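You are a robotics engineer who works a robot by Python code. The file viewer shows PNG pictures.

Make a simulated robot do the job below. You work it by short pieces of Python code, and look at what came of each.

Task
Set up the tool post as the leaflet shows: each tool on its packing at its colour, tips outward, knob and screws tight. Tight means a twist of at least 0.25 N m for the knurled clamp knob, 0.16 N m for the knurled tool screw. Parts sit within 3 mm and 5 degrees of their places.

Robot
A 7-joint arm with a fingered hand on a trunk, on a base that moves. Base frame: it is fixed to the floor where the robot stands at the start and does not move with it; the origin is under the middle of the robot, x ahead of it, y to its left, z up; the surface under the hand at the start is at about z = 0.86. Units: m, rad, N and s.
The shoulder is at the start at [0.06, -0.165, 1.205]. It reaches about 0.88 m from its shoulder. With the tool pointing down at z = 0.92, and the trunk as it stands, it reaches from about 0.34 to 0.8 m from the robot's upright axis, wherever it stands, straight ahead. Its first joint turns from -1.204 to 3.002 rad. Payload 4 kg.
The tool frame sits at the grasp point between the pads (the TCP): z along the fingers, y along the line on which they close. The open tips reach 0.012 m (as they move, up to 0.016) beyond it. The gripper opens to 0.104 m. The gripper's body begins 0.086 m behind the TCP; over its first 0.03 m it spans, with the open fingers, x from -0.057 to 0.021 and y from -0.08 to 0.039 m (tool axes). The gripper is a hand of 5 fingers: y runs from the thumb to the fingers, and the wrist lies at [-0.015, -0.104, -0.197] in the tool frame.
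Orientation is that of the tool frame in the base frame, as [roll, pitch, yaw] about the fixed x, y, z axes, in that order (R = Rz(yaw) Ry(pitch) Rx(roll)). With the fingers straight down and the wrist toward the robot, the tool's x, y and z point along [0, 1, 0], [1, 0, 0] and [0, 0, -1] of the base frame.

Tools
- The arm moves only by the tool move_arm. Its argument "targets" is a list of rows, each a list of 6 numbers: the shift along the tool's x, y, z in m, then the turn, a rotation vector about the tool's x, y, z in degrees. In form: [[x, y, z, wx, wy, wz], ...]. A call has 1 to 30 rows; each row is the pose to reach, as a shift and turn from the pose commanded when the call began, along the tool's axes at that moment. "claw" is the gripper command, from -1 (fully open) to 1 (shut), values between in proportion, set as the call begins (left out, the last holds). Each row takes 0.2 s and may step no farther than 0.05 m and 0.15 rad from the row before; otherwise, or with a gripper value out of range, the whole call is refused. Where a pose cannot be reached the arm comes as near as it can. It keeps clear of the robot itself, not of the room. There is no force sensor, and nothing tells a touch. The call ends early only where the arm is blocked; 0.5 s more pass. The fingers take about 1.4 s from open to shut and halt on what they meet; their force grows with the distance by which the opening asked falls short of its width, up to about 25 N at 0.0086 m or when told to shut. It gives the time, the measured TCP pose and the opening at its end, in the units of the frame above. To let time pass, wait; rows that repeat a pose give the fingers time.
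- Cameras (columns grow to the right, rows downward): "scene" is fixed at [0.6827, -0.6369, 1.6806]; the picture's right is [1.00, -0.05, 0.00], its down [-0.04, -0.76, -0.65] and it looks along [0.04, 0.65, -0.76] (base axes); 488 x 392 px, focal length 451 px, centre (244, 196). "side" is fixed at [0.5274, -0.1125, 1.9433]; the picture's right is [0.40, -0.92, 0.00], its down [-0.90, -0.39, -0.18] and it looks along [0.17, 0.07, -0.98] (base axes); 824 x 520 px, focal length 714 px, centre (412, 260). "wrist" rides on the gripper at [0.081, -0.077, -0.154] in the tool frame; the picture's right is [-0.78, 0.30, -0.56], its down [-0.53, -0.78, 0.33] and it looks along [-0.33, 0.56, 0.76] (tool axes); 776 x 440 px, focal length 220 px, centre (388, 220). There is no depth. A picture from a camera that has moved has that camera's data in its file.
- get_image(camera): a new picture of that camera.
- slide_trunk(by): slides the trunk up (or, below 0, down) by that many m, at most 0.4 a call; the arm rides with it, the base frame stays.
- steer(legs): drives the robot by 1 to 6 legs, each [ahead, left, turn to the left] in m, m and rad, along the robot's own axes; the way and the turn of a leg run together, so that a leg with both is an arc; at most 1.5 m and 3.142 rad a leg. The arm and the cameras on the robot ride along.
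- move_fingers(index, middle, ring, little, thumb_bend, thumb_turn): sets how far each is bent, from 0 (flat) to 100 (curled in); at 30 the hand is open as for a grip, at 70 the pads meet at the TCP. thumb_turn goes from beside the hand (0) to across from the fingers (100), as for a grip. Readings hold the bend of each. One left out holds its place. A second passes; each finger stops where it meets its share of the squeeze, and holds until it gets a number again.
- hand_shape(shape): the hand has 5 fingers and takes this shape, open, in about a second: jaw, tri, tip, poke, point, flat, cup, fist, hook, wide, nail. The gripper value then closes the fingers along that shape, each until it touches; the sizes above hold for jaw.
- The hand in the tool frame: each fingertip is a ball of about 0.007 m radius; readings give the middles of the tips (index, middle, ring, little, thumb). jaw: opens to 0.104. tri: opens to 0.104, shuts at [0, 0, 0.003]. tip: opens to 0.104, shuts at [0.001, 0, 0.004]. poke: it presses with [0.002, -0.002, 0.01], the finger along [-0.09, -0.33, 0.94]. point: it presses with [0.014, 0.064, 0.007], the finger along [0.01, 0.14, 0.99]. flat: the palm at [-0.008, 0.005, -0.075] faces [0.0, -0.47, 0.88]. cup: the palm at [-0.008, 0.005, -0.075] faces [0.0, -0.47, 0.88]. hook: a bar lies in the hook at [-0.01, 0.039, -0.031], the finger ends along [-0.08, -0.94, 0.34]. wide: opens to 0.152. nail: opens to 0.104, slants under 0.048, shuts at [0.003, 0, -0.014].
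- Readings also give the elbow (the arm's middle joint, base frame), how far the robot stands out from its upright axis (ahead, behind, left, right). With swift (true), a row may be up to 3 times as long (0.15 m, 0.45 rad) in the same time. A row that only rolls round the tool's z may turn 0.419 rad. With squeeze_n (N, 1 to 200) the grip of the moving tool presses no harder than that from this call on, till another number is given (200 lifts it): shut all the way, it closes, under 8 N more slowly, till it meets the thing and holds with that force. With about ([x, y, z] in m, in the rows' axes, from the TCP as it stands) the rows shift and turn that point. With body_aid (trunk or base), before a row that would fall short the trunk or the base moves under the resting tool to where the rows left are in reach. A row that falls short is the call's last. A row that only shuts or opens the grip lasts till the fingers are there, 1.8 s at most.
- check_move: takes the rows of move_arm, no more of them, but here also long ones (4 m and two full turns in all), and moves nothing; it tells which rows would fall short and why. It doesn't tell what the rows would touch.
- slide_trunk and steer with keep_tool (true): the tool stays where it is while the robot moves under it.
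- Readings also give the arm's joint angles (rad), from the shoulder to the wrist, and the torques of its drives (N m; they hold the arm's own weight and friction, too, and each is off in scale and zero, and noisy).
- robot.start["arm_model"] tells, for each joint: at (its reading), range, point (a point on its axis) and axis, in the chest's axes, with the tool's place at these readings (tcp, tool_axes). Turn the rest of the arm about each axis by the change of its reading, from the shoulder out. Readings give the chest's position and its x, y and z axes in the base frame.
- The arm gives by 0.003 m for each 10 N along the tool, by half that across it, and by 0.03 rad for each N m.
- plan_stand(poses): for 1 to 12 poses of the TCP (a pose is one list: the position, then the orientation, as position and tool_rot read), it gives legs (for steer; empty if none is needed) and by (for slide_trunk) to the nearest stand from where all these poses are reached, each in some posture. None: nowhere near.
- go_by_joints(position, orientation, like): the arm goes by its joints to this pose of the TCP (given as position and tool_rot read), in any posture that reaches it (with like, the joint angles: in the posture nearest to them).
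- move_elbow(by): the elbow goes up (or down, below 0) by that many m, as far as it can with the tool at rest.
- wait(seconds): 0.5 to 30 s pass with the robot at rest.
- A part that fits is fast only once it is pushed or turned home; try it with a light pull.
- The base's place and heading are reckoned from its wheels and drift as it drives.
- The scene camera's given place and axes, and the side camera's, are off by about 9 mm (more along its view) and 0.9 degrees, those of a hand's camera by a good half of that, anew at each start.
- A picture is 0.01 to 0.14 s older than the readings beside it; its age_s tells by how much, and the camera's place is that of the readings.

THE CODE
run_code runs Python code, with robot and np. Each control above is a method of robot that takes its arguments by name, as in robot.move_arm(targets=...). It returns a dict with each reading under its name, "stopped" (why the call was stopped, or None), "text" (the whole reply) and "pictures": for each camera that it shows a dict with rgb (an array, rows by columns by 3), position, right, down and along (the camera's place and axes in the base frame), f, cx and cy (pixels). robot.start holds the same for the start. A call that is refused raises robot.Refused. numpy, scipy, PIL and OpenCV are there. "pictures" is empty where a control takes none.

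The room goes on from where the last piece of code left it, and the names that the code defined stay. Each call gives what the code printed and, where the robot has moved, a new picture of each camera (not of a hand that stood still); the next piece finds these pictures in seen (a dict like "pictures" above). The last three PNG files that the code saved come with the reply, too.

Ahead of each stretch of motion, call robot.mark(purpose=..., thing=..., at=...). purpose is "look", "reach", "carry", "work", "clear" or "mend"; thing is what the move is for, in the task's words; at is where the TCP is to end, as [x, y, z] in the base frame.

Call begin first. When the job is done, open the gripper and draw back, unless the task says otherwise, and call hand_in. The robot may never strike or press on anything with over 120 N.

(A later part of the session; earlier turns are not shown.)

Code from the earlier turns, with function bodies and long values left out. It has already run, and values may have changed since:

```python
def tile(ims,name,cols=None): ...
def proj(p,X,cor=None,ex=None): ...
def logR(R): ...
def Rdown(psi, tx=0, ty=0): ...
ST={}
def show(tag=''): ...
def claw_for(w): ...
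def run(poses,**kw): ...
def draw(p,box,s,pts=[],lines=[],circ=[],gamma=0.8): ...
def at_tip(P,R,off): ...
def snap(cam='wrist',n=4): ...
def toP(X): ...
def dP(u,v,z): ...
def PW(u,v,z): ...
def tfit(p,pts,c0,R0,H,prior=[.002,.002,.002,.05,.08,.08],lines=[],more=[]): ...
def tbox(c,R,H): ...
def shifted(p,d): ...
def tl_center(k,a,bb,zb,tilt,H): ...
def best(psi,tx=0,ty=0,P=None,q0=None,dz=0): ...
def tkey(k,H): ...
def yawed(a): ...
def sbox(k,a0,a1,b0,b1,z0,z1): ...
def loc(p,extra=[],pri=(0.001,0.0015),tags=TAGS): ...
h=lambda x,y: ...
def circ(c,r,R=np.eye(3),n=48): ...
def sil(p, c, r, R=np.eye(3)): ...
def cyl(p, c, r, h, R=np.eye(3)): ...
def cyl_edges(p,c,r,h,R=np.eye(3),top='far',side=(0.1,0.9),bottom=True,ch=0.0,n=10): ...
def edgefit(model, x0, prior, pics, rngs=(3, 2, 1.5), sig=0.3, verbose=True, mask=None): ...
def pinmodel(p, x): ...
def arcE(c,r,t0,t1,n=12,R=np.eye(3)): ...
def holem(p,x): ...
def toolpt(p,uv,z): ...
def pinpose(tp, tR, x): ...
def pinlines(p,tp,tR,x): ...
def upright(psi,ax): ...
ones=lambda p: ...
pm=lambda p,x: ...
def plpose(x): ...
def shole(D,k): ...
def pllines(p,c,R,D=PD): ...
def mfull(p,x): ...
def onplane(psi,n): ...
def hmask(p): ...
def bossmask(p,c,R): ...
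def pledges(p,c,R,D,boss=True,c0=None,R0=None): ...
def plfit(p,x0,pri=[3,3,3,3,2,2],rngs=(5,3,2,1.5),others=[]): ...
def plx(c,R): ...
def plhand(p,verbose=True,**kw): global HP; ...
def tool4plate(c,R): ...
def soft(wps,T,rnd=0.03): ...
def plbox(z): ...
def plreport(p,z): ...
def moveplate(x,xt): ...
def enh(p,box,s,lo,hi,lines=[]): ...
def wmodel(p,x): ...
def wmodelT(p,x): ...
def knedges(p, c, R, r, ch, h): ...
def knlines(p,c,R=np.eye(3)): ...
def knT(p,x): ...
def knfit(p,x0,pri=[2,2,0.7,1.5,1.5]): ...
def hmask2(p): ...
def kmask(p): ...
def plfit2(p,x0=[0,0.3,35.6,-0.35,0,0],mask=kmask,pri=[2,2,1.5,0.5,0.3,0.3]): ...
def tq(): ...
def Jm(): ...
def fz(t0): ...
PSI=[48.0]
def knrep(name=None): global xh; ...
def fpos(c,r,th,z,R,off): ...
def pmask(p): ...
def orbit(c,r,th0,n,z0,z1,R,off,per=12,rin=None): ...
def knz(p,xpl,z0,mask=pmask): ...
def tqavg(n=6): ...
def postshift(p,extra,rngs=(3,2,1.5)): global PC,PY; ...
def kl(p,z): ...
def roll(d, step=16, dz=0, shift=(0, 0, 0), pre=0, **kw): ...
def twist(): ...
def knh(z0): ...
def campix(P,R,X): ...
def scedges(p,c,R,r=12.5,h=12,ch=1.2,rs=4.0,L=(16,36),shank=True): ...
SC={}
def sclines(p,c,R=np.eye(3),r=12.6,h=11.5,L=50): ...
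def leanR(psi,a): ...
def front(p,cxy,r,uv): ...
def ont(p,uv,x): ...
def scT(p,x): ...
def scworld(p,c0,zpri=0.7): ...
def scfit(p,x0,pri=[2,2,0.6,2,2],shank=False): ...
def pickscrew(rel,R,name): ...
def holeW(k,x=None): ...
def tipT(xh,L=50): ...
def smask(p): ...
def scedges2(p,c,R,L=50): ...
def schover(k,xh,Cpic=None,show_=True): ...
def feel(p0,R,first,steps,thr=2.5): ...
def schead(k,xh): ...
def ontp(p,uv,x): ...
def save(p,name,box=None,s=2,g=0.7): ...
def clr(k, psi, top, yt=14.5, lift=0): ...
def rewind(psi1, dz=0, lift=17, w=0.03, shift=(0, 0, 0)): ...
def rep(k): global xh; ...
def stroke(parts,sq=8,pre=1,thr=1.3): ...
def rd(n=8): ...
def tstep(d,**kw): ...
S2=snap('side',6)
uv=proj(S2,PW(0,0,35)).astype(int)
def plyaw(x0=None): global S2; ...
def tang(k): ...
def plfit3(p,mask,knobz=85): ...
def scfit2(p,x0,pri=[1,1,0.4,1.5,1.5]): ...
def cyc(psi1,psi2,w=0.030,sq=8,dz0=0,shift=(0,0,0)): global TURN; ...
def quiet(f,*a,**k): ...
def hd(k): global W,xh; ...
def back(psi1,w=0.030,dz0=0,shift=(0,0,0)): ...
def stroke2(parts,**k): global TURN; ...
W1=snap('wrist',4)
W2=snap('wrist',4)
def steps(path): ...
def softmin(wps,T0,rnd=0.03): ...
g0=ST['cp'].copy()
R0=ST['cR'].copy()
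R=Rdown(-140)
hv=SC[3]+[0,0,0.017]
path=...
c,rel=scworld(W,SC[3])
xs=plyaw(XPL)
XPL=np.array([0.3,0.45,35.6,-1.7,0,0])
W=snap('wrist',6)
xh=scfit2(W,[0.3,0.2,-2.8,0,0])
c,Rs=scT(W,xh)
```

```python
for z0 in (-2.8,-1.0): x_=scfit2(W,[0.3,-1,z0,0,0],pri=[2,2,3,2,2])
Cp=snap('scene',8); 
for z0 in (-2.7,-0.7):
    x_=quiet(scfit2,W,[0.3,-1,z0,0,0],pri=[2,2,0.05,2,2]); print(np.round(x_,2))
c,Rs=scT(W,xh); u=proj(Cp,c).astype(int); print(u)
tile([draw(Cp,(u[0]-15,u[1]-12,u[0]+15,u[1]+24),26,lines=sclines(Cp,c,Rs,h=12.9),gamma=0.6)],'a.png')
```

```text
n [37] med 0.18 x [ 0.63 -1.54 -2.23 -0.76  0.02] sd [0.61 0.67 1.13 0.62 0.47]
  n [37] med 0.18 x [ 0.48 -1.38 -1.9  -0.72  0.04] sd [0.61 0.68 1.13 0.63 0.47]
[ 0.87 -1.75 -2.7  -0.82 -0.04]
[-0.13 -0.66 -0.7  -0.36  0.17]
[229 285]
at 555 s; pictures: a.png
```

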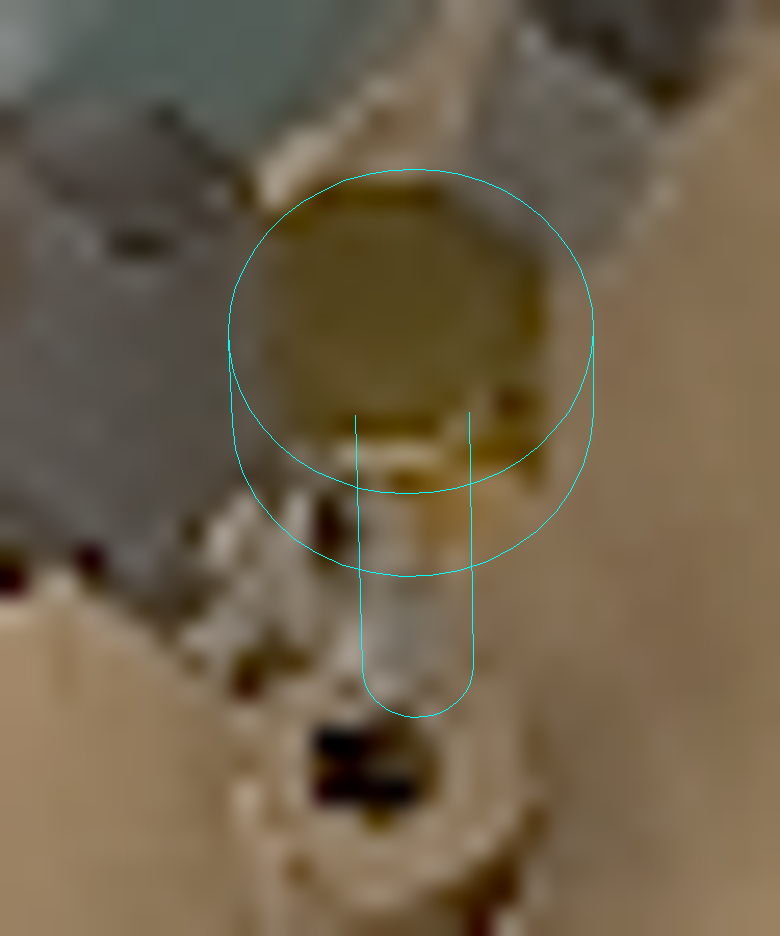

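```python
xh=np.array([0.4,-1.3,-1.8,-0.65,0.05]); R=Rdown(-38); tip=tipT(xh)
g=at_tip(holeW(1)+[0,0,0.005],R,tip)
def tw(wps,a,b):
    # spread the turn from a to b along the way
    P=[ST['cp']]+wps; s=np.cumsum([np.linalg.norm(P[i+1]-P[i]) for i in range(len(wps))]); return [(p,Rdown(a+(b-a)*k/s[-1])) for p,k in zip(wps,s)]
path=softmin(tw([PW(-38,-235,90),PW(-44,-75,138),PW(-44,0,134),g+[0,0,0.016],g],-140,-38),16,rnd=0.02)
print(len(path),np.round([toP(a+b@tip) for a,b in path]).tolist())
run(path); show(); PSI[0]=-38
W,xh,d,Rs=schover(1,xh)
```

```text
23 [[-33.0, -274.0, 8.0], [-33.0, -272.0, 10.0], [-34.0, -268.0, 14.0], [-34.0, -262.0, 19.0], [-35.0, -253.0, 26.0], [-36.0, -242.0, 35.0], [-37.0, -226.0, 44.0], [-38.0, -205.0, 51.0], [-39.0, -181.0, 58.0], [-40.0, -156.0, 66.0], [-41.0, -128.0, 74.0], [-42.0, -101.0, 82.0], [-43.0, -72.0, 89.0], [-44.0, -46.0, 88.0], [-44.0, -21.0, 87.0], [-43.0, -0.0, 83.0], [-42.0, 15.0, 74.0], [-41.0, 27.0, 65.0], [-41.0, 33.0, 57.0], [-40.0, 37.0, 51.0], [-40.0, 38.0, 46.0], [-40.0, 38.0, 43.0], [-40.0, 38.0, 41.0]]
 t 560.1 p [0.5817 0.0425 0.9882] psi -38.3 err mm [0.8 0.8 1.3] deg [ 0.15 -0.06  0.26] w 0.0159 stop None q [1.974, 0.656, -2.14, 2.039, -1.78, 1.696, -0.579]
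  n [55] med 0.10 x [ 1.26  0.69 35.73 -1.84  0.04  0.04] sd [0.17 0.28 0.51 0.15 0.23 0.27]
  n [36] med 0.18 x [ 0.47 -1.64 -1.85 -0.97 -0.61] sd [0.3  0.33 0.38 0.45 0.43]
  tip - hole (post mm) [-0.17 -1.21  3.94] head - hole [-0.16 -0.09 53.93] lean [-0.36  1.23]
  n [107] med 0.41 x [ 1.    0.84 35.6  -1.71  0.    0.  ] sd [0.24 0.32 0.01 0.1  0.01 0.01]
at 560 s; pictures: scene, wrist, side, a.png
```

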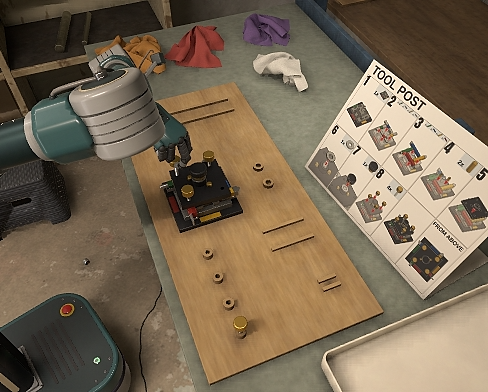

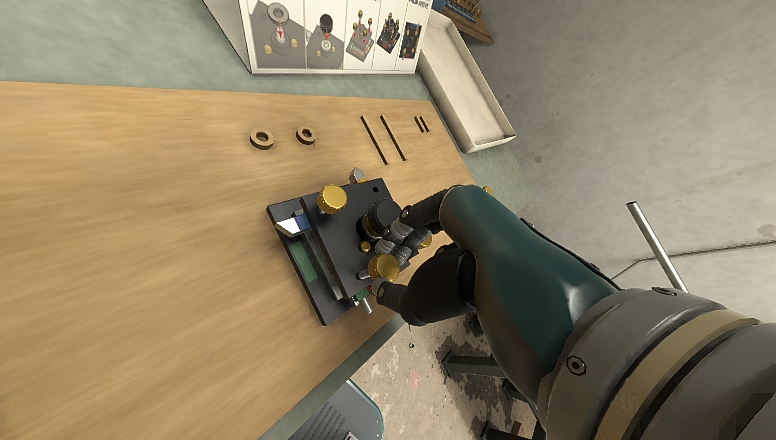

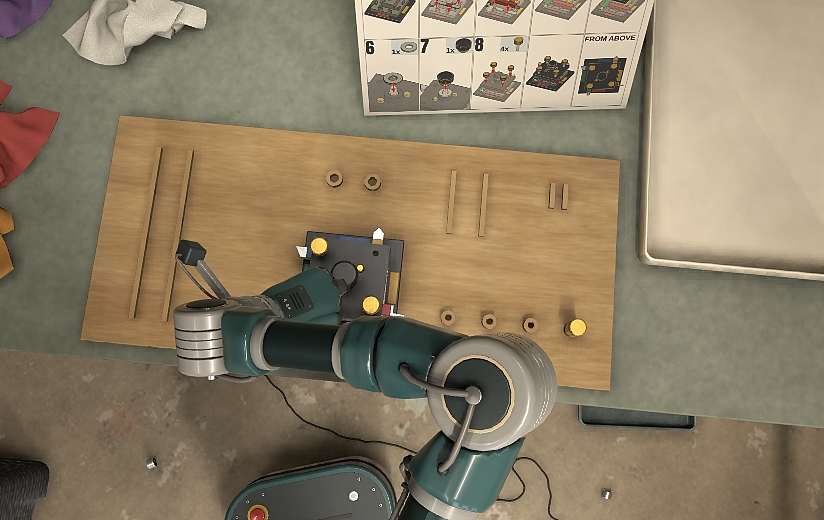

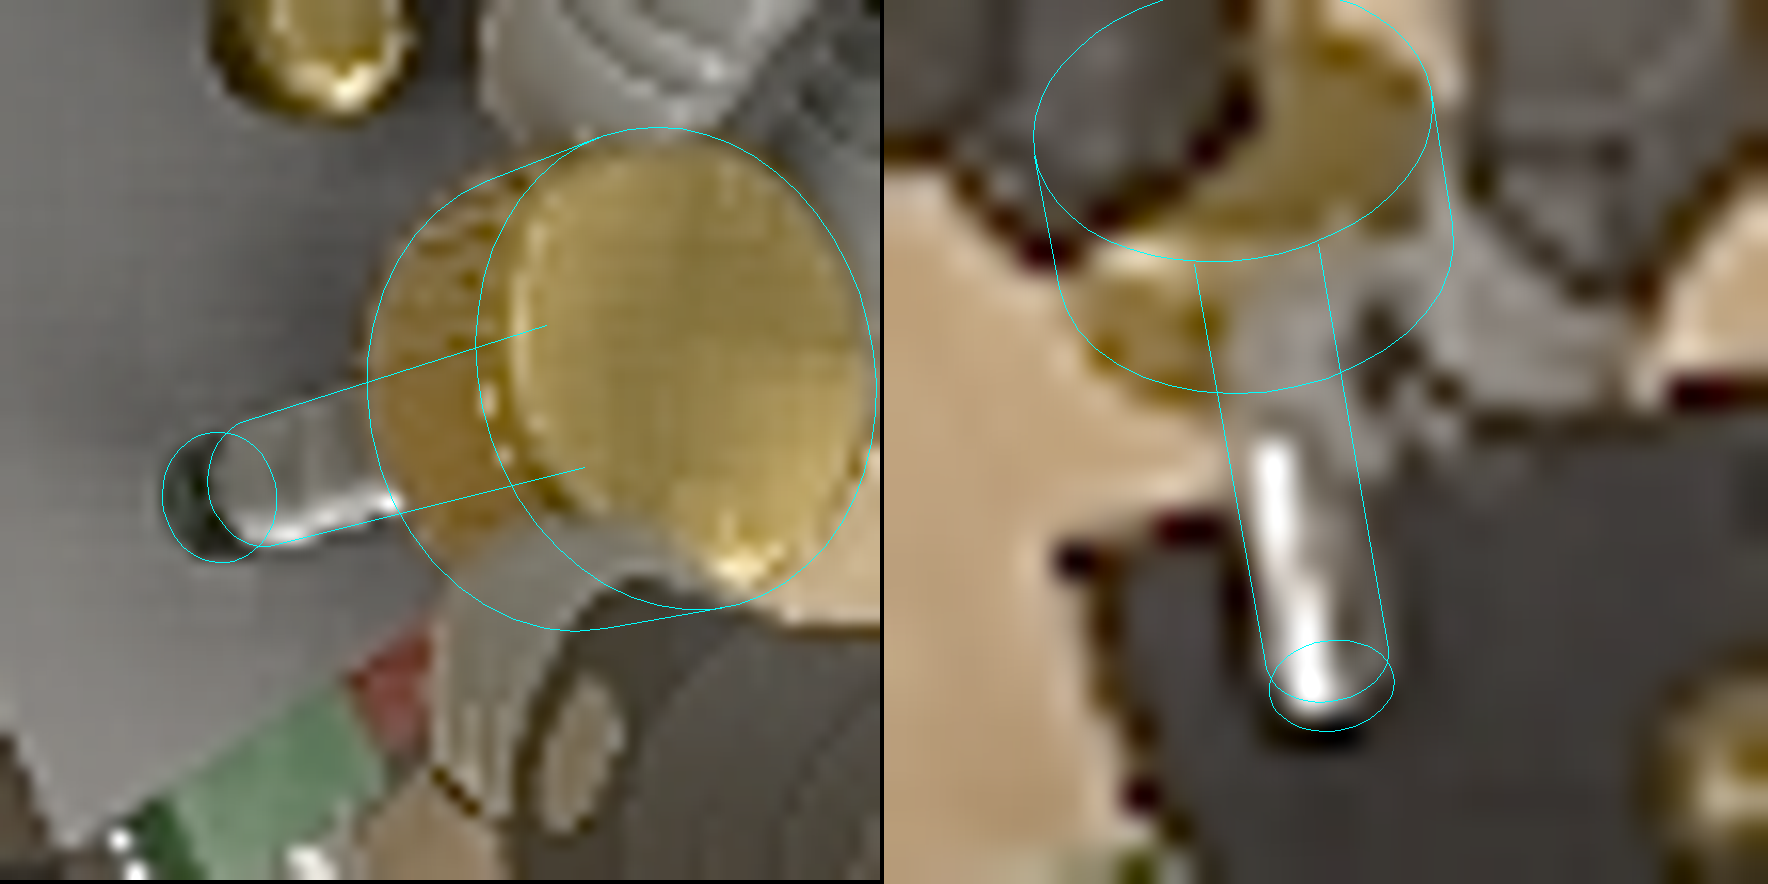

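```python
t0=tq().copy(); R=ST['cR'].copy(); p0=ST['cp']+dP(0.2,1.0,0)
run([(p0-[0,0,0.001],R),(p0-[0,0,0.004],R),(p0-[0,0,0.0075],R)]); show(); f=fz(t0); print('Fz %.1f'%f)
W,xh,d=schead(1,xh); top=d[2]*1000+35.6
if f<2.5:
    corr=-np.r_[d[:2],0]*0.8; p1=ST['cp']+corr-[0,0,(top-72.6)/1000]
    run([(ST['cp']+corr*0.6-[0,0,0.002],R),(ST['cp']+corr-[0,0,0.0055],R),(p1+[0,0,0.0015],R),(p1,R)]); show(); print('Fz %.1f'%fz(t0))
    W,xh,d=schead(1,xh)
c,Rs=scT(W,xh); tile([draw(W,(335,215,435,315),9,lines=sclines(W,c,Rs,h=12.9),gamma=0.6)],'a.png')
```

```text
t 561.0 p [0.5822 0.0425 0.9795] psi -38.4 err mm [ 1.4 -0.2  0.1] deg [ 0.03 -0.06  0.38] w 0.0159 stop None q [1.958, 0.651, -2.145, 2.035, -1.792, 1.688, -0.567]
Fz -0.3
  n [51] med 0.07 x [ 0.14  1.79 37.69 -1.86 -0.03  0.05] sd [0.18 0.29 0.5  0.15 0.22 0.27]
  n [22] med 0.21 x [ 1.1  -1.49 -1.87 -0.03  0.01] sd [0.23 0.28 0.3  0.3  0.3 ]
  head - hole [ 0.78  0.8  46.4 ] top at 82.0
 t 562.0 p [0.5804 0.0436 0.9724] psi -38.4 err mm [-0.   1.7  2.4] deg [0.03 0.   0.38] w 0.0159 stop None q [1.943, 0.649, -2.152, 2.035, -1.806, 1.679, -0.557]
Fz 3.1
  n [51] med 0.06 x [-0.62  0.82 36.79 -1.57 -0.01  0.03] sd [0.18 0.28 0.47 0.15 0.22 0.27]
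  n [22] med 0.23 x [ 1.04 -1.58 -1.89 -0.01  0.  ] sd [0.24 0.28 0.3  0.3  0.3 ]
  head - hole [-0.01  1.09 39.69] top at 75.3
at 562 s; pictures: scene, wrist, side, a.png
```

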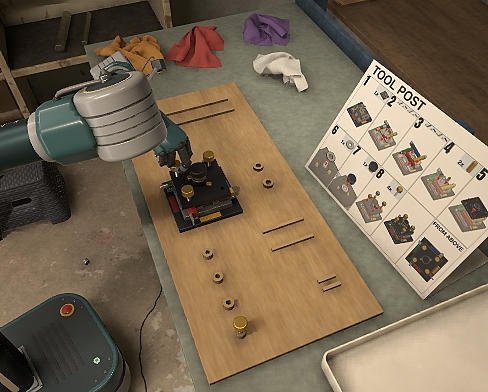

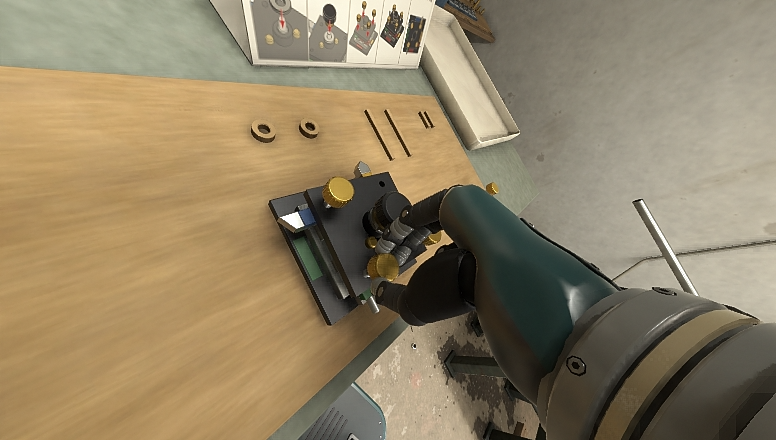

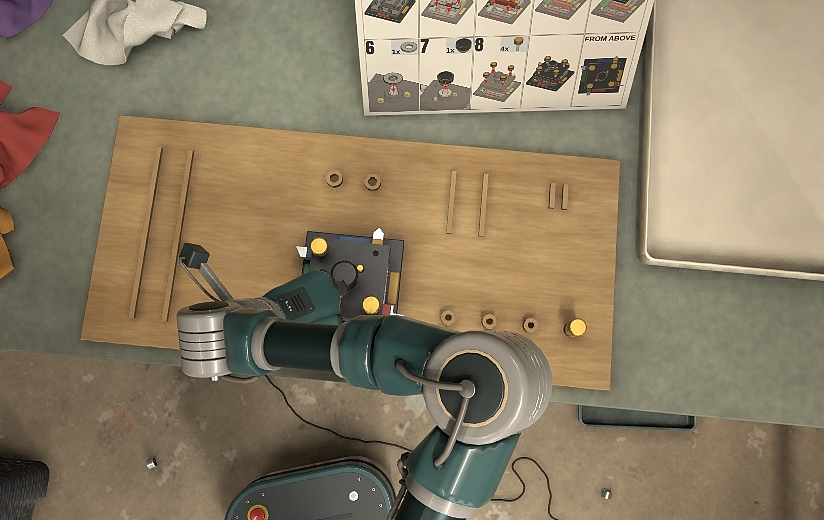

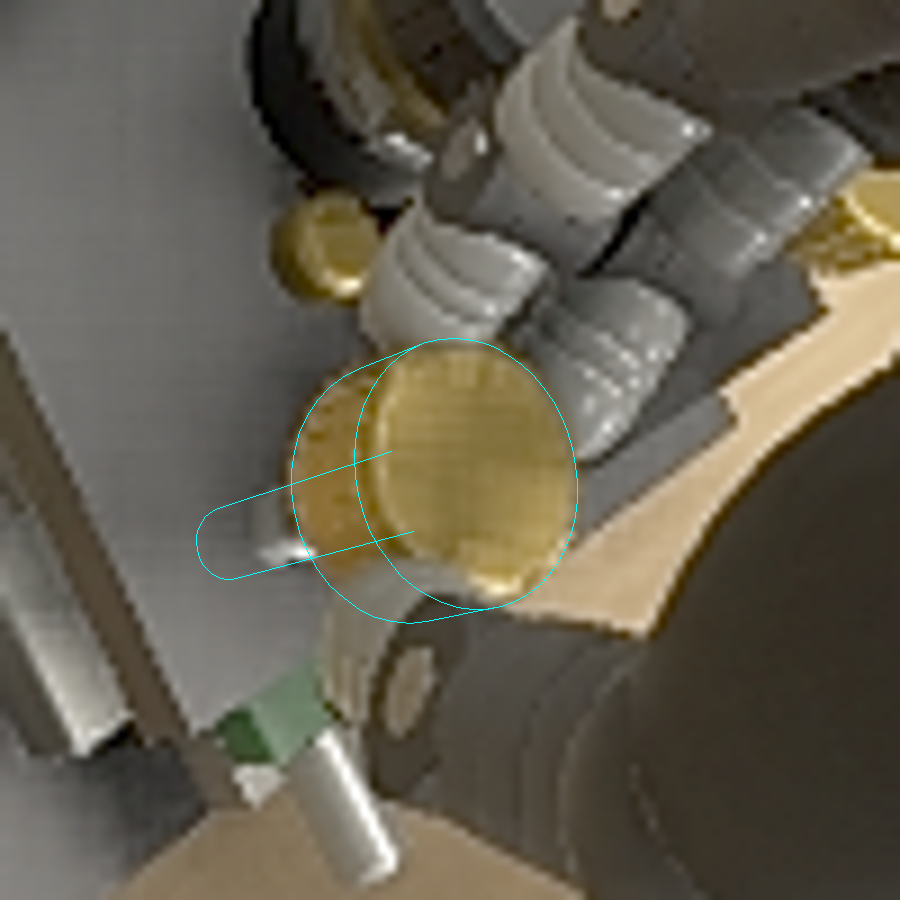

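```python
robot.mark(purpose='work',thing='third tool screw',at=[float(v) for v in ST['cp']])
sh=ST['cR']@np.array([0.0002,-0.0008,0])
roll(222,step=17,dz=0.0,shift=sh); TURN=222; xh[2]=-0.5; p=rep(1)
c,Rs=scT(p,xh); tile([draw(p,(335,215,435,315),9,lines=sclines(p,c,Rs,h=12.9),gamma=0.6)],'a.png')
print([ (q,round(clr(1,q,70,20.5),1)) for q in (-60,-65,-70,-75,-80)])
```

```text
t 565.4 p [0.5814 0.0434 0.9723] psi 99.9 err mm [1.5 0.8 2.3] deg [0.03 0.17 0.05] w 0.0171 stop None q [1.96, 1.147, -2.171, 1.929, -1.114, 0.731, 2.485]
   tips [0.008, 0.0144, 0.0035] [-0.01, 0.013, 0.0037] [-0.0018, -0.0184, 0.0029] twist 0.8 tq [9.27, -1.83, 7.34, 0.29, 0.66, -0.6, 0.16]
  n [51] med 0.08 x [ 0.08  0.57 36.47 -1.67  0.03 -0.07] sd [0.24 0.1  0.43 0.12 0.26 0.23]
  n [23] med 0.17 x [-0.13 -0.26 -0.65 -0.01 -0.04] sd [0.28 0.29 0.41 0.3  0.31]
  head - hole [ 0.    0.23 37.13] top at 72.7
[(-60, np.float64(0.5)), (-65, np.float64(2.1)), (-70, np.float64(4.0)), (-75, np.float64(6.2)), (-80, np.float64(8.5))]
at 565 s; pictures: scene, wrist, side, a.png
```

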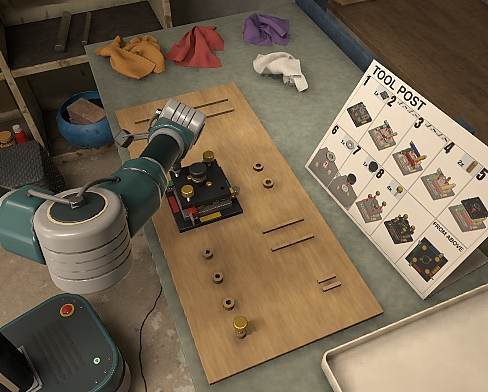

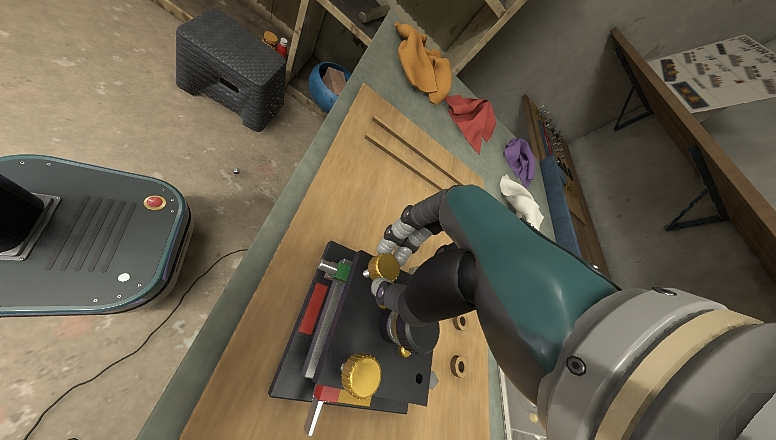

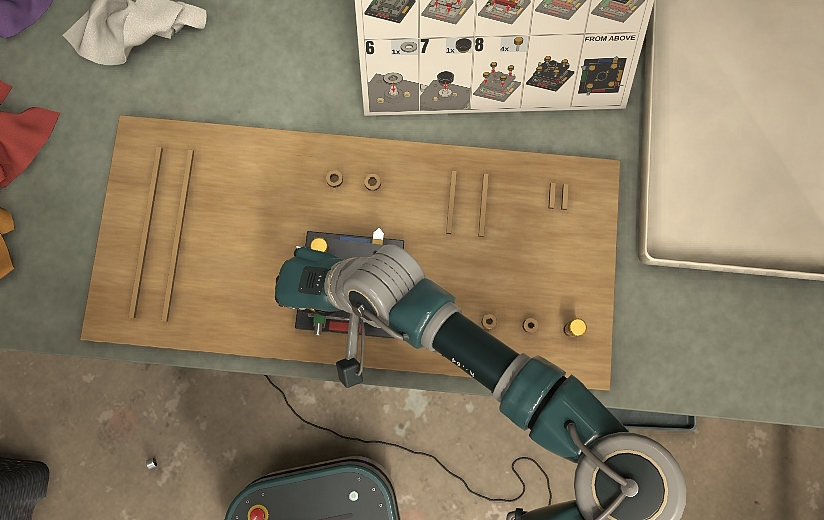

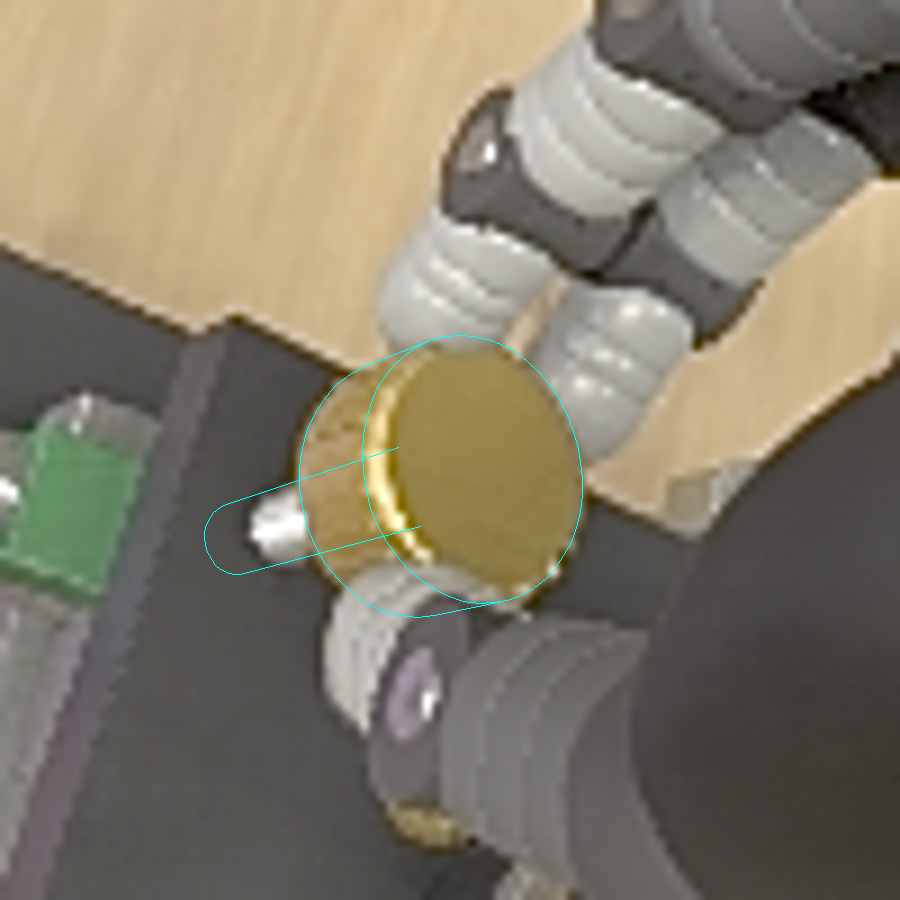

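```python
def cyc2(psi1,psi2,dz0=0,shift=(0,0,0)):
    global TURN
    ok=rewind(psi1,dz=dz0,shift=shift); d=psi1-psi2
    ok=ok and roll(d,step=17,dz=d/360*1.25,pre=1,claw=1,squeeze_n=8); TURN+=d
    r=ST['r']; print('TURN',TURN,'t',r['t'],'twist %.1f'%twist(),np.round((ST['p']-ST['cp'])*1000,1),r['fingertips'][0],r['fingertips'][1],r['fingertips'][4]); return ok
for i in range(2):
    ok=cyc2(-70,-265,shift=tang(1)*0.001 if i==0 else (0,0,0)); xh[2]=-2.6; top=hd(1)
    if not ok or twist()>2.6 or np.hypot(*xh[:2])>2.2: break
show(); c,Rs=scT(W,xh); tile([draw(W,(335,215,435,315),9,lines=sclines(W,c,Rs,h=12.9),gamma=0.6)],'a.png')
```

```text
TURN 417 t 573.9 twist -0.3 [ 0.9  0.2 -1. ] [0.0089, 0.0158, 0.0044] [-0.0096, 0.0144, 0.0041] [0.0, -0.0184, 0.0027]
   top 72.9 head in tool [ 1.9 -0.2 -2.7] plate [-1.1  0.6 -0.2]
TURN 612 t 581.9 twist 0.4 [ 0.2  1.5 -0.1] [0.0081, 0.0163, 0.003] [-0.0096, 0.0161, 0.0044] [-0.0012, -0.0176, 0.003]
   top 71.8 head in tool [-0.6  0.4 -2.8] plate [ 0.5  1.  -1.6]
 t 581.9 p [0.5797 0.0432 0.9686] psi 95.0 err mm [ 0.2  1.5 -0.1] deg [-0.09  0.06 -0.02] w 0.0191 stop None q [1.953, 1.166, -2.182, 1.967, -1.223, 0.681, 2.635]
at 582 s; pictures: scene, wrist, side, a.png
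```

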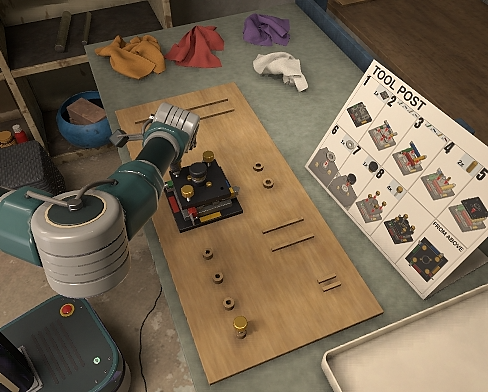

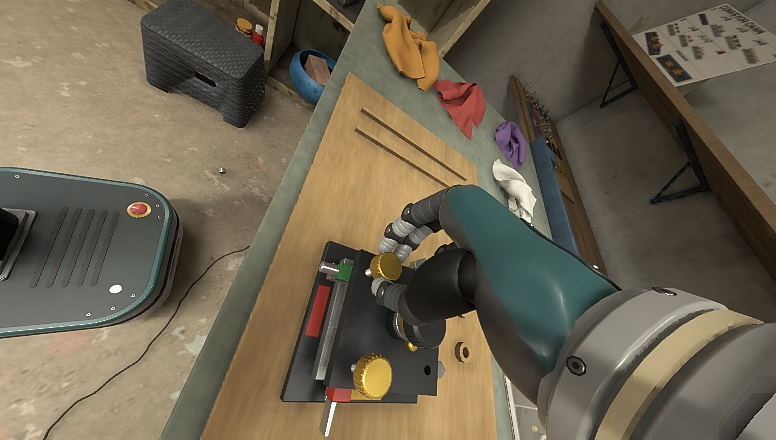

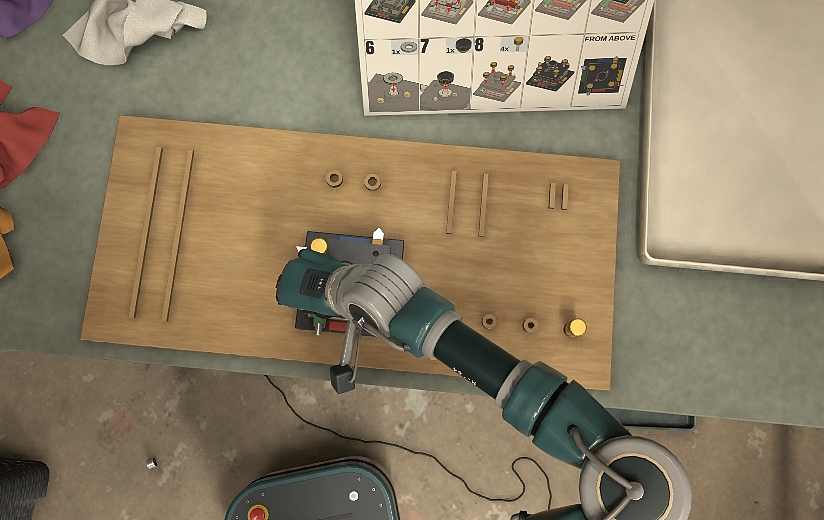

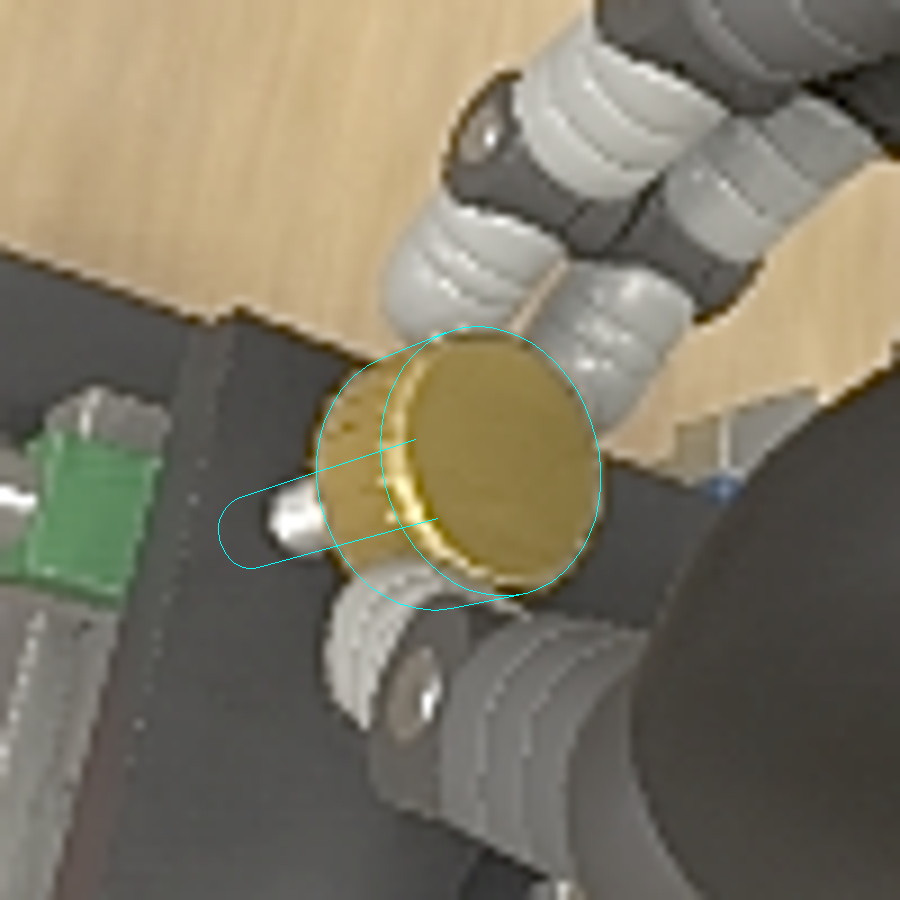

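```python
for i in range(2):
    ok=cyc2(-70,-265)
    if not ok or twist()>2.6: break
else:
    rewind(-122); st=stroke2([70,20],thr=2.4)
xh[2]=-2.7; p=rep(1)
c,Rs=scT(p,xh); tile([draw(p,(335,215,435,315),9,lines=sclines(p,c,Rs,h=12.9),gamma=0.6)],'a.png')
```

```text
TURN 807 t 590.2 twist 0.6 [ 1.5 -0.3  0.2] [0.0092, 0.015, 0.0036] [-0.009, 0.0147, 0.0039] [-0.0005, -0.0176, 0.0032]
TURN 1002 t 598.3 twist -0.3 [ 0.5 -0.1  0.2] [0.0089, 0.0154, 0.0046] [-0.0089, 0.016, 0.0039] [0.0003, -0.0165, 0.0036]
psi -192 twist 1.5 lag 0.13 tq7 0.00 w 0.0156 [0.6 0.4 0.3] [0.0086, 0.014, 0.004] [-0.0077, 0.0155, 0.0037] [-0.0011, -0.0184, 0.0024]
psi -212 twist 1.2 lag 0.07 tq7 0.14 w 0.0152 [ 0.3 -0.2  0.2] [0.0086, 0.014, 0.004] [-0.01, 0.0161, 0.004] [-0.0019, -0.0176, 0.0029]
TURN 1092 free
 t 605.9 p [0.5798 0.0415 0.9672] psi 148.1 err mm [ 0.3 -0.2  0.2] deg [ 0.09  0.06 -0.07] w 0.0152 stop None q [1.801, 0.939, -2.042, 1.609, -0.768, 1.23, 1.545]
   tips [0.0086, 0.014, 0.004] [-0.01, 0.0161, 0.004] [-0.0019, -0.0176, 0.0029] twist 1.2 tq [12.56, -0.85, 8.08, -1.21, 1.13, -0.38, 0.14]
  n [21] med 0.08 x [-0.18  1.18 36.61 -1.95  0.01 -0.05] sd [0.77 0.41 1.42 0.29 0.29 0.3 ]
  n [22] med 0.37 x [-1.62 -0.38 -2.83 -0.02 -0.02] sd [0.33 0.31 0.38 0.3  0.3 ]
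  head - hole [-0.14 -0.33 35.3 ] top at 70.9
at 606 s; pictures: scene, wrist, side, a.png
```

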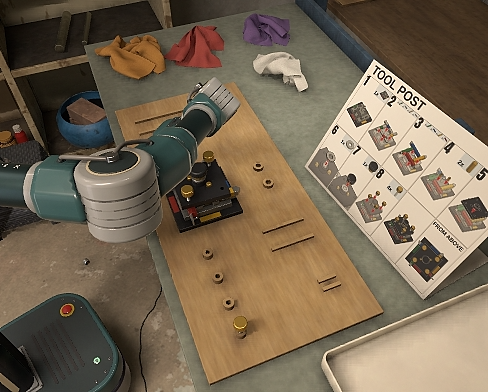

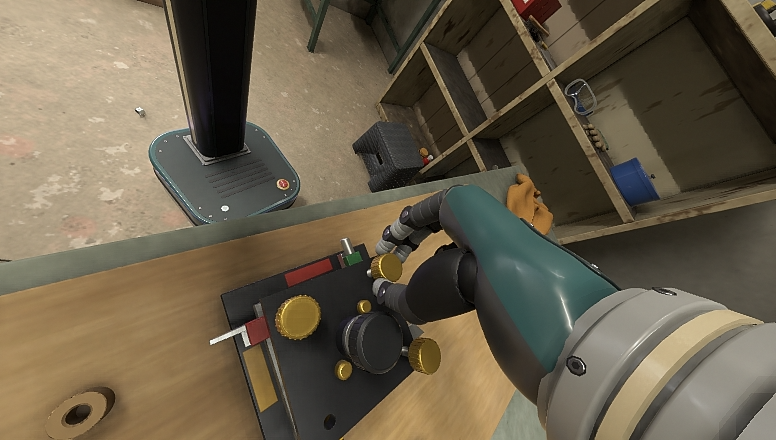

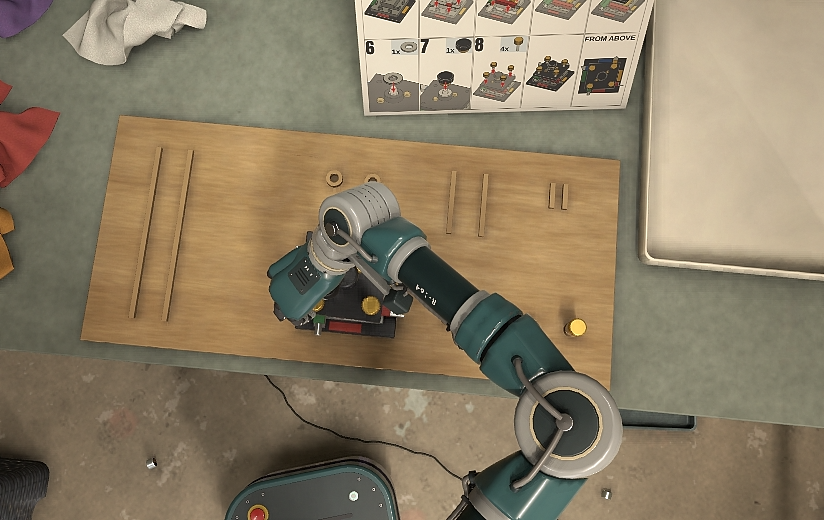

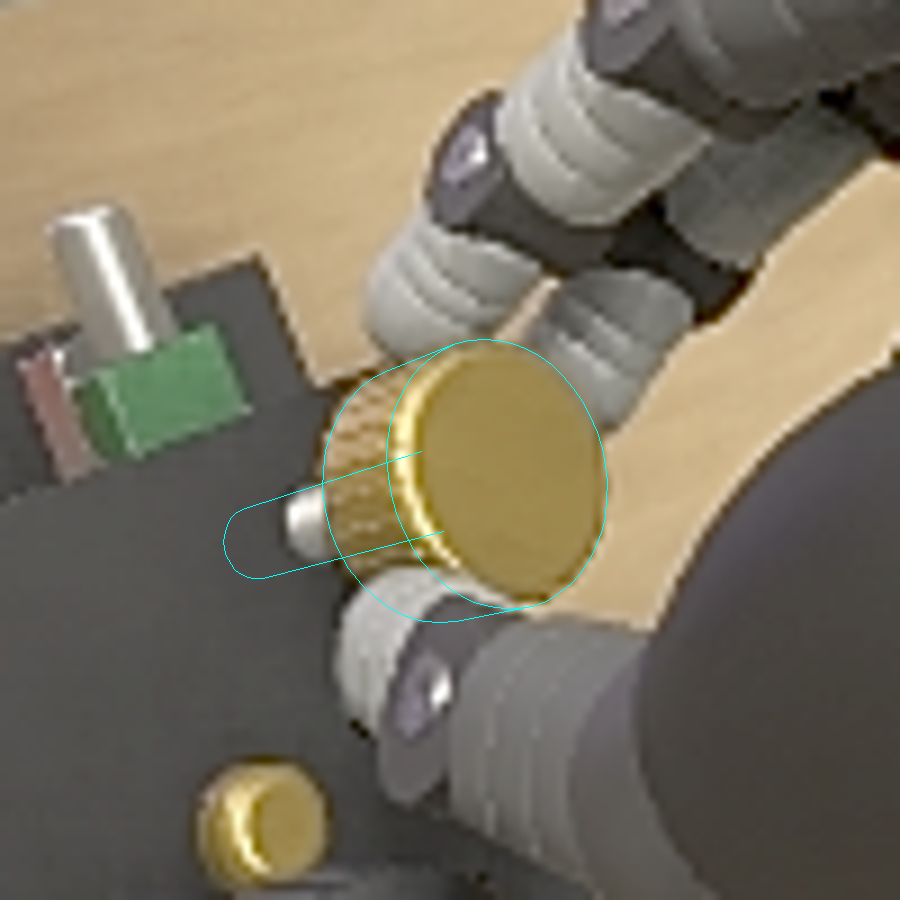

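```python
tstep(22,pre=1,claw=1,squeeze_n=25); l,t=tstep(10); W1=snap('wrist',4)
if t<0.33 or l<0.4: l,t=tstep(10)
W2=snap('wrist',4); xs=plyaw(XPL); postshift(S2,plbox(36))
tile([draw(W1,(355,240,415,295),14,gamma=0.6),draw(W2,(355,240,415,295),14,gamma=0.6)],'a.png')
```

```text
psi -234 twist 4.5 lag 0.36 tq7 0.23 w 0.0135 [ 1.1  0.1 -1.4] [0.0095, 0.0119, 0.0029] [-0.0083, 0.0163, 0.0039] [-0.0039, -0.0165, 0.002]
psi -244 twist 6.2 lag 0.56 tq7 0.31 w 0.0136 [ 0.9  0.4 -1.3] [0.0095, 0.0119, 0.0029] [-0.0083, 0.0163, 0.0039] [-0.0056, -0.0162, 0.0019]
psi -254 twist -0.3 lag 0.31 tq7 0.40 w 0.0140 [ 1.3  0.3 -1.4] [0.0112, 0.0119, 0.0029] [-0.0093, 0.0159, 0.0038] [0.0013, -0.0157, 0.0029]
  n [85] med 0.52 x [ 0.2   0.15 35.6  -2.9   0.   -0.  ] sd [0.18 0.24 0.01 0.27 0.01 0.01]
  n [85] med 0.52 x [ 0.16  0.1  35.6  -2.93  0.   -0.  ] sd [0.17 0.21 0.01 0.26 0.01 0.01]
108 [0.3  0.43 0.07] med 0.38126130452623835
at 609 s; pictures: scene, wrist, side, a.png
```

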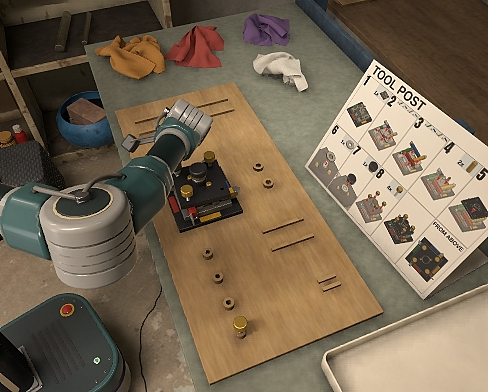

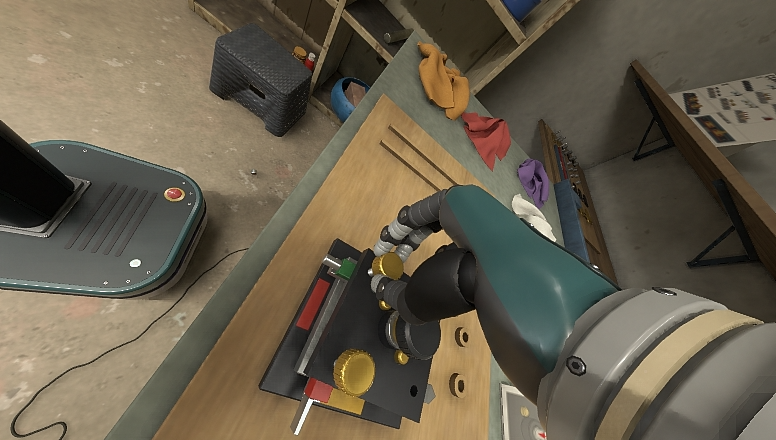

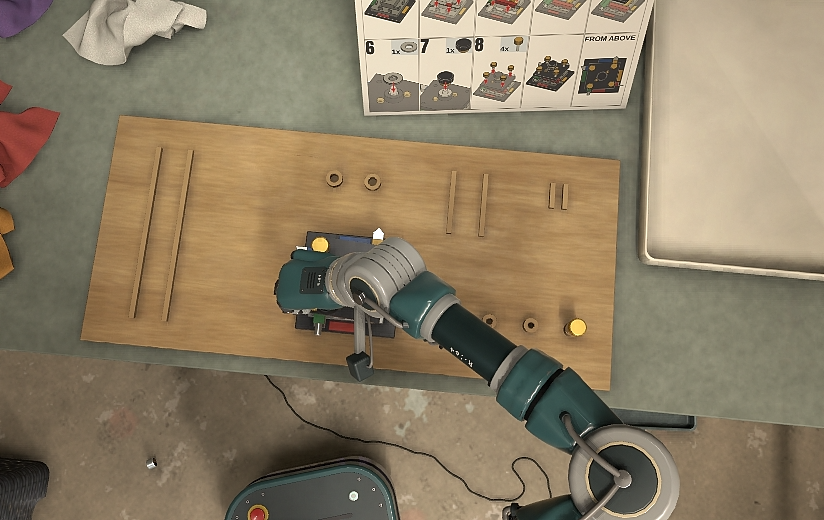

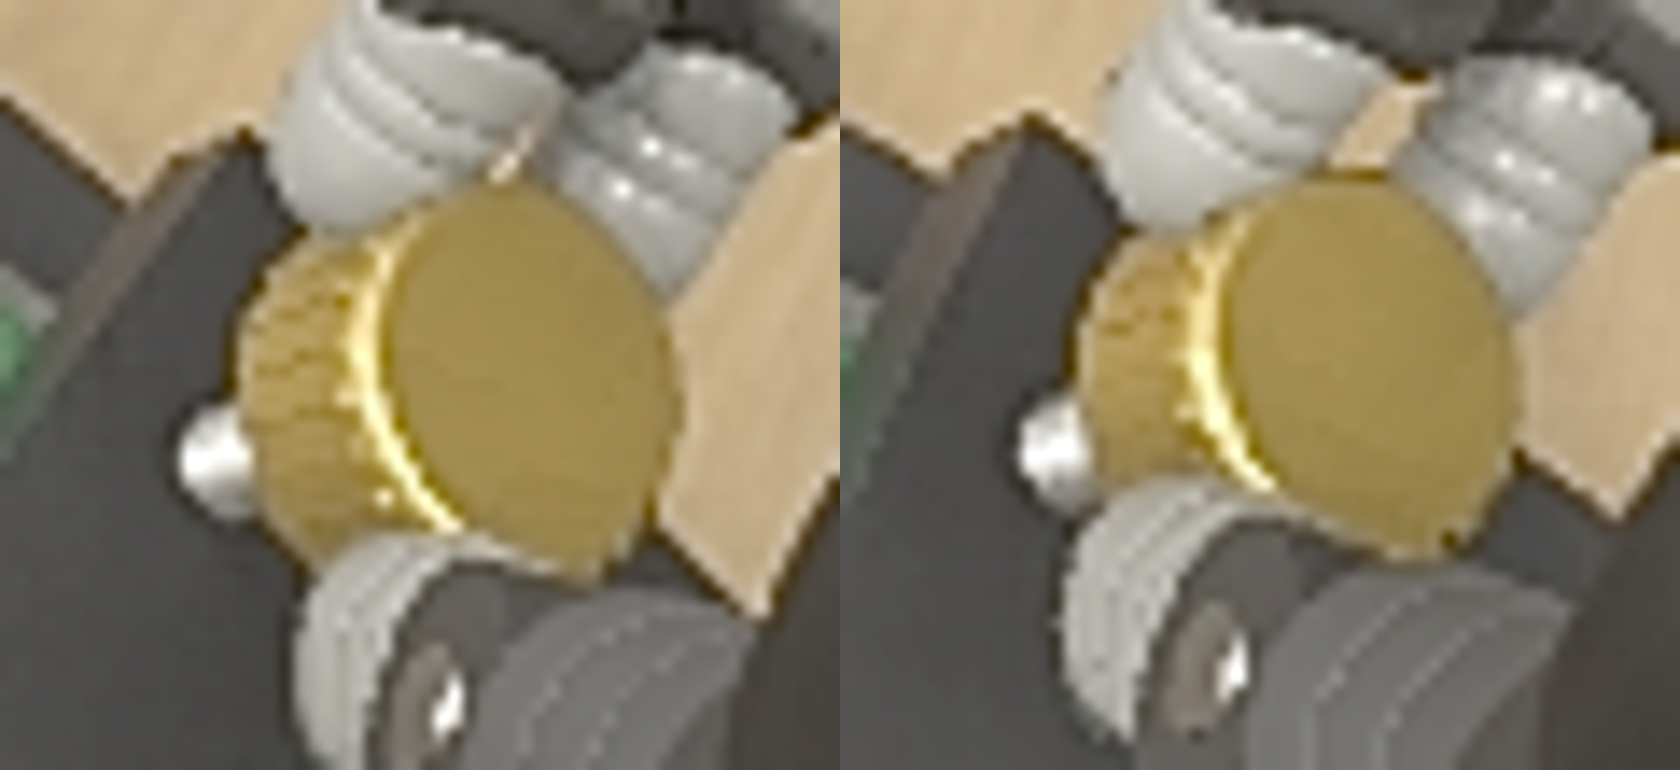

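```python
DONE=[2,0,1]
g0=ST['cp'].copy(); R0=ST['cR'].copy()
robot.mark(purpose='clear',thing='third tool screw',at=[float(v) for v in g0+[0,0,0.02]])
g0=g0-tang(1)*0.0015
run([(g0,R0),(g0+[0,0,0.006],R0),(g0+[0,0,0.02],R0)],claw=claw_for(0.031),squeeze_n=14)
R=Rdown(-134); hv=SC[4]+[0.0005,-0.0015,0.017]
robot.mark(purpose='reach',thing='fourth tool screw',at=[float(v) for v in SC[4]-[0,0,0.003]])
path=softmin(tw([PW(-44,24,106),PW(-42,-100,102),hv+[-0.004,0.016,0.018],hv],-254,-134),14,rnd=0.02)
print(len(path),np.round([toP(a) for a,b in path]).tolist())
run(path,claw=claw_for(0.036)); show(); PSI[0]=-134
W=snap('wrist',6); c,rel=scworld(W,SC[4]); print(c)
xs=plyaw([0.2,0.2,35.6,-2.9,0,0]); postshift(S2,plbox(36))
tile([draw(W,(315,215,435,335),8,lines=cyl(W,c,0.0125,0.0129,np.eye(3)),gamma=0.6),draw(S2,(uv[0]-70,uv[1]-65,uv[0]+70,uv[1]+72),7,lines=pllines(S2,*plpose(xs)),gamma=0.6)],'a.png')
```

```text
27 [[-41.0, 37.0, 90.0], [-41.0, 35.0, 93.0], [-42.0, 32.0, 96.0], [-43.0, 28.0, 100.0], [-43.0, 22.0, 103.0], [-44.0, 12.0, 105.0], [-44.0, -2.0, 105.0], [-43.0, -19.0, 105.0], [-43.0, -38.0, 104.0], [-43.0, -61.0, 103.0], [-42.0, -85.0, 102.0], [-42.0, -110.0, 100.0], [-41.0, -137.0, 95.0], [-40.0, -163.0, 91.0], [-39.0, -190.0, 86.0], [-38.0, -215.0, 81.0], [-37.0, -239.0, 77.0], [-37.0, -261.0, 73.0], [-36.0, -279.0, 70.0], [-35.0, -296.0, 66.0], [-35.0, -310.0, 64.0], [-35.0, -320.0, 60.0], [-35.0, -326.0, 55.0], [-35.0, -330.0, 51.0], [-35.0, -333.0, 48.0], [-35.0, -335.0, 46.0], [-35.0, -337.0, 44.0]]
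 t 615.8 p [ 0.6913 -0.3143  0.9425] psi -133.9 err mm [-0.7  0.8  0.2] deg [ 0.03 -0.17 -0.11] w 0.0344 stop None q [1.833, 1.304, -2.133, 1.372, -1.562, 1.918, -0.195]
  n [28] med 0.24 x [ 693.12 -316.15  925.19] sd [0.44 0.17 0.65]
  head top in tool [ 2.4 -0.8 17.4]
[ 0.6931 -0.3162  0.9252]
  n [99] med 0.33 x [-0.18  0.01 35.6  -3.14  0.   -0.  ] sd [0.16 0.15 0.01 0.2  0.01 0.01]
  n [101] med 0.31 x [-0.19 -0.02 35.6  -3.07  0.   -0.  ] sd [0.16 0.16 0.01 0.2  0.01 0.01]
128 [ 0.09  0.24 -0.01] med 0.23523424850055233
at 616 s; pictures: scene, wrist, side, a.png
```

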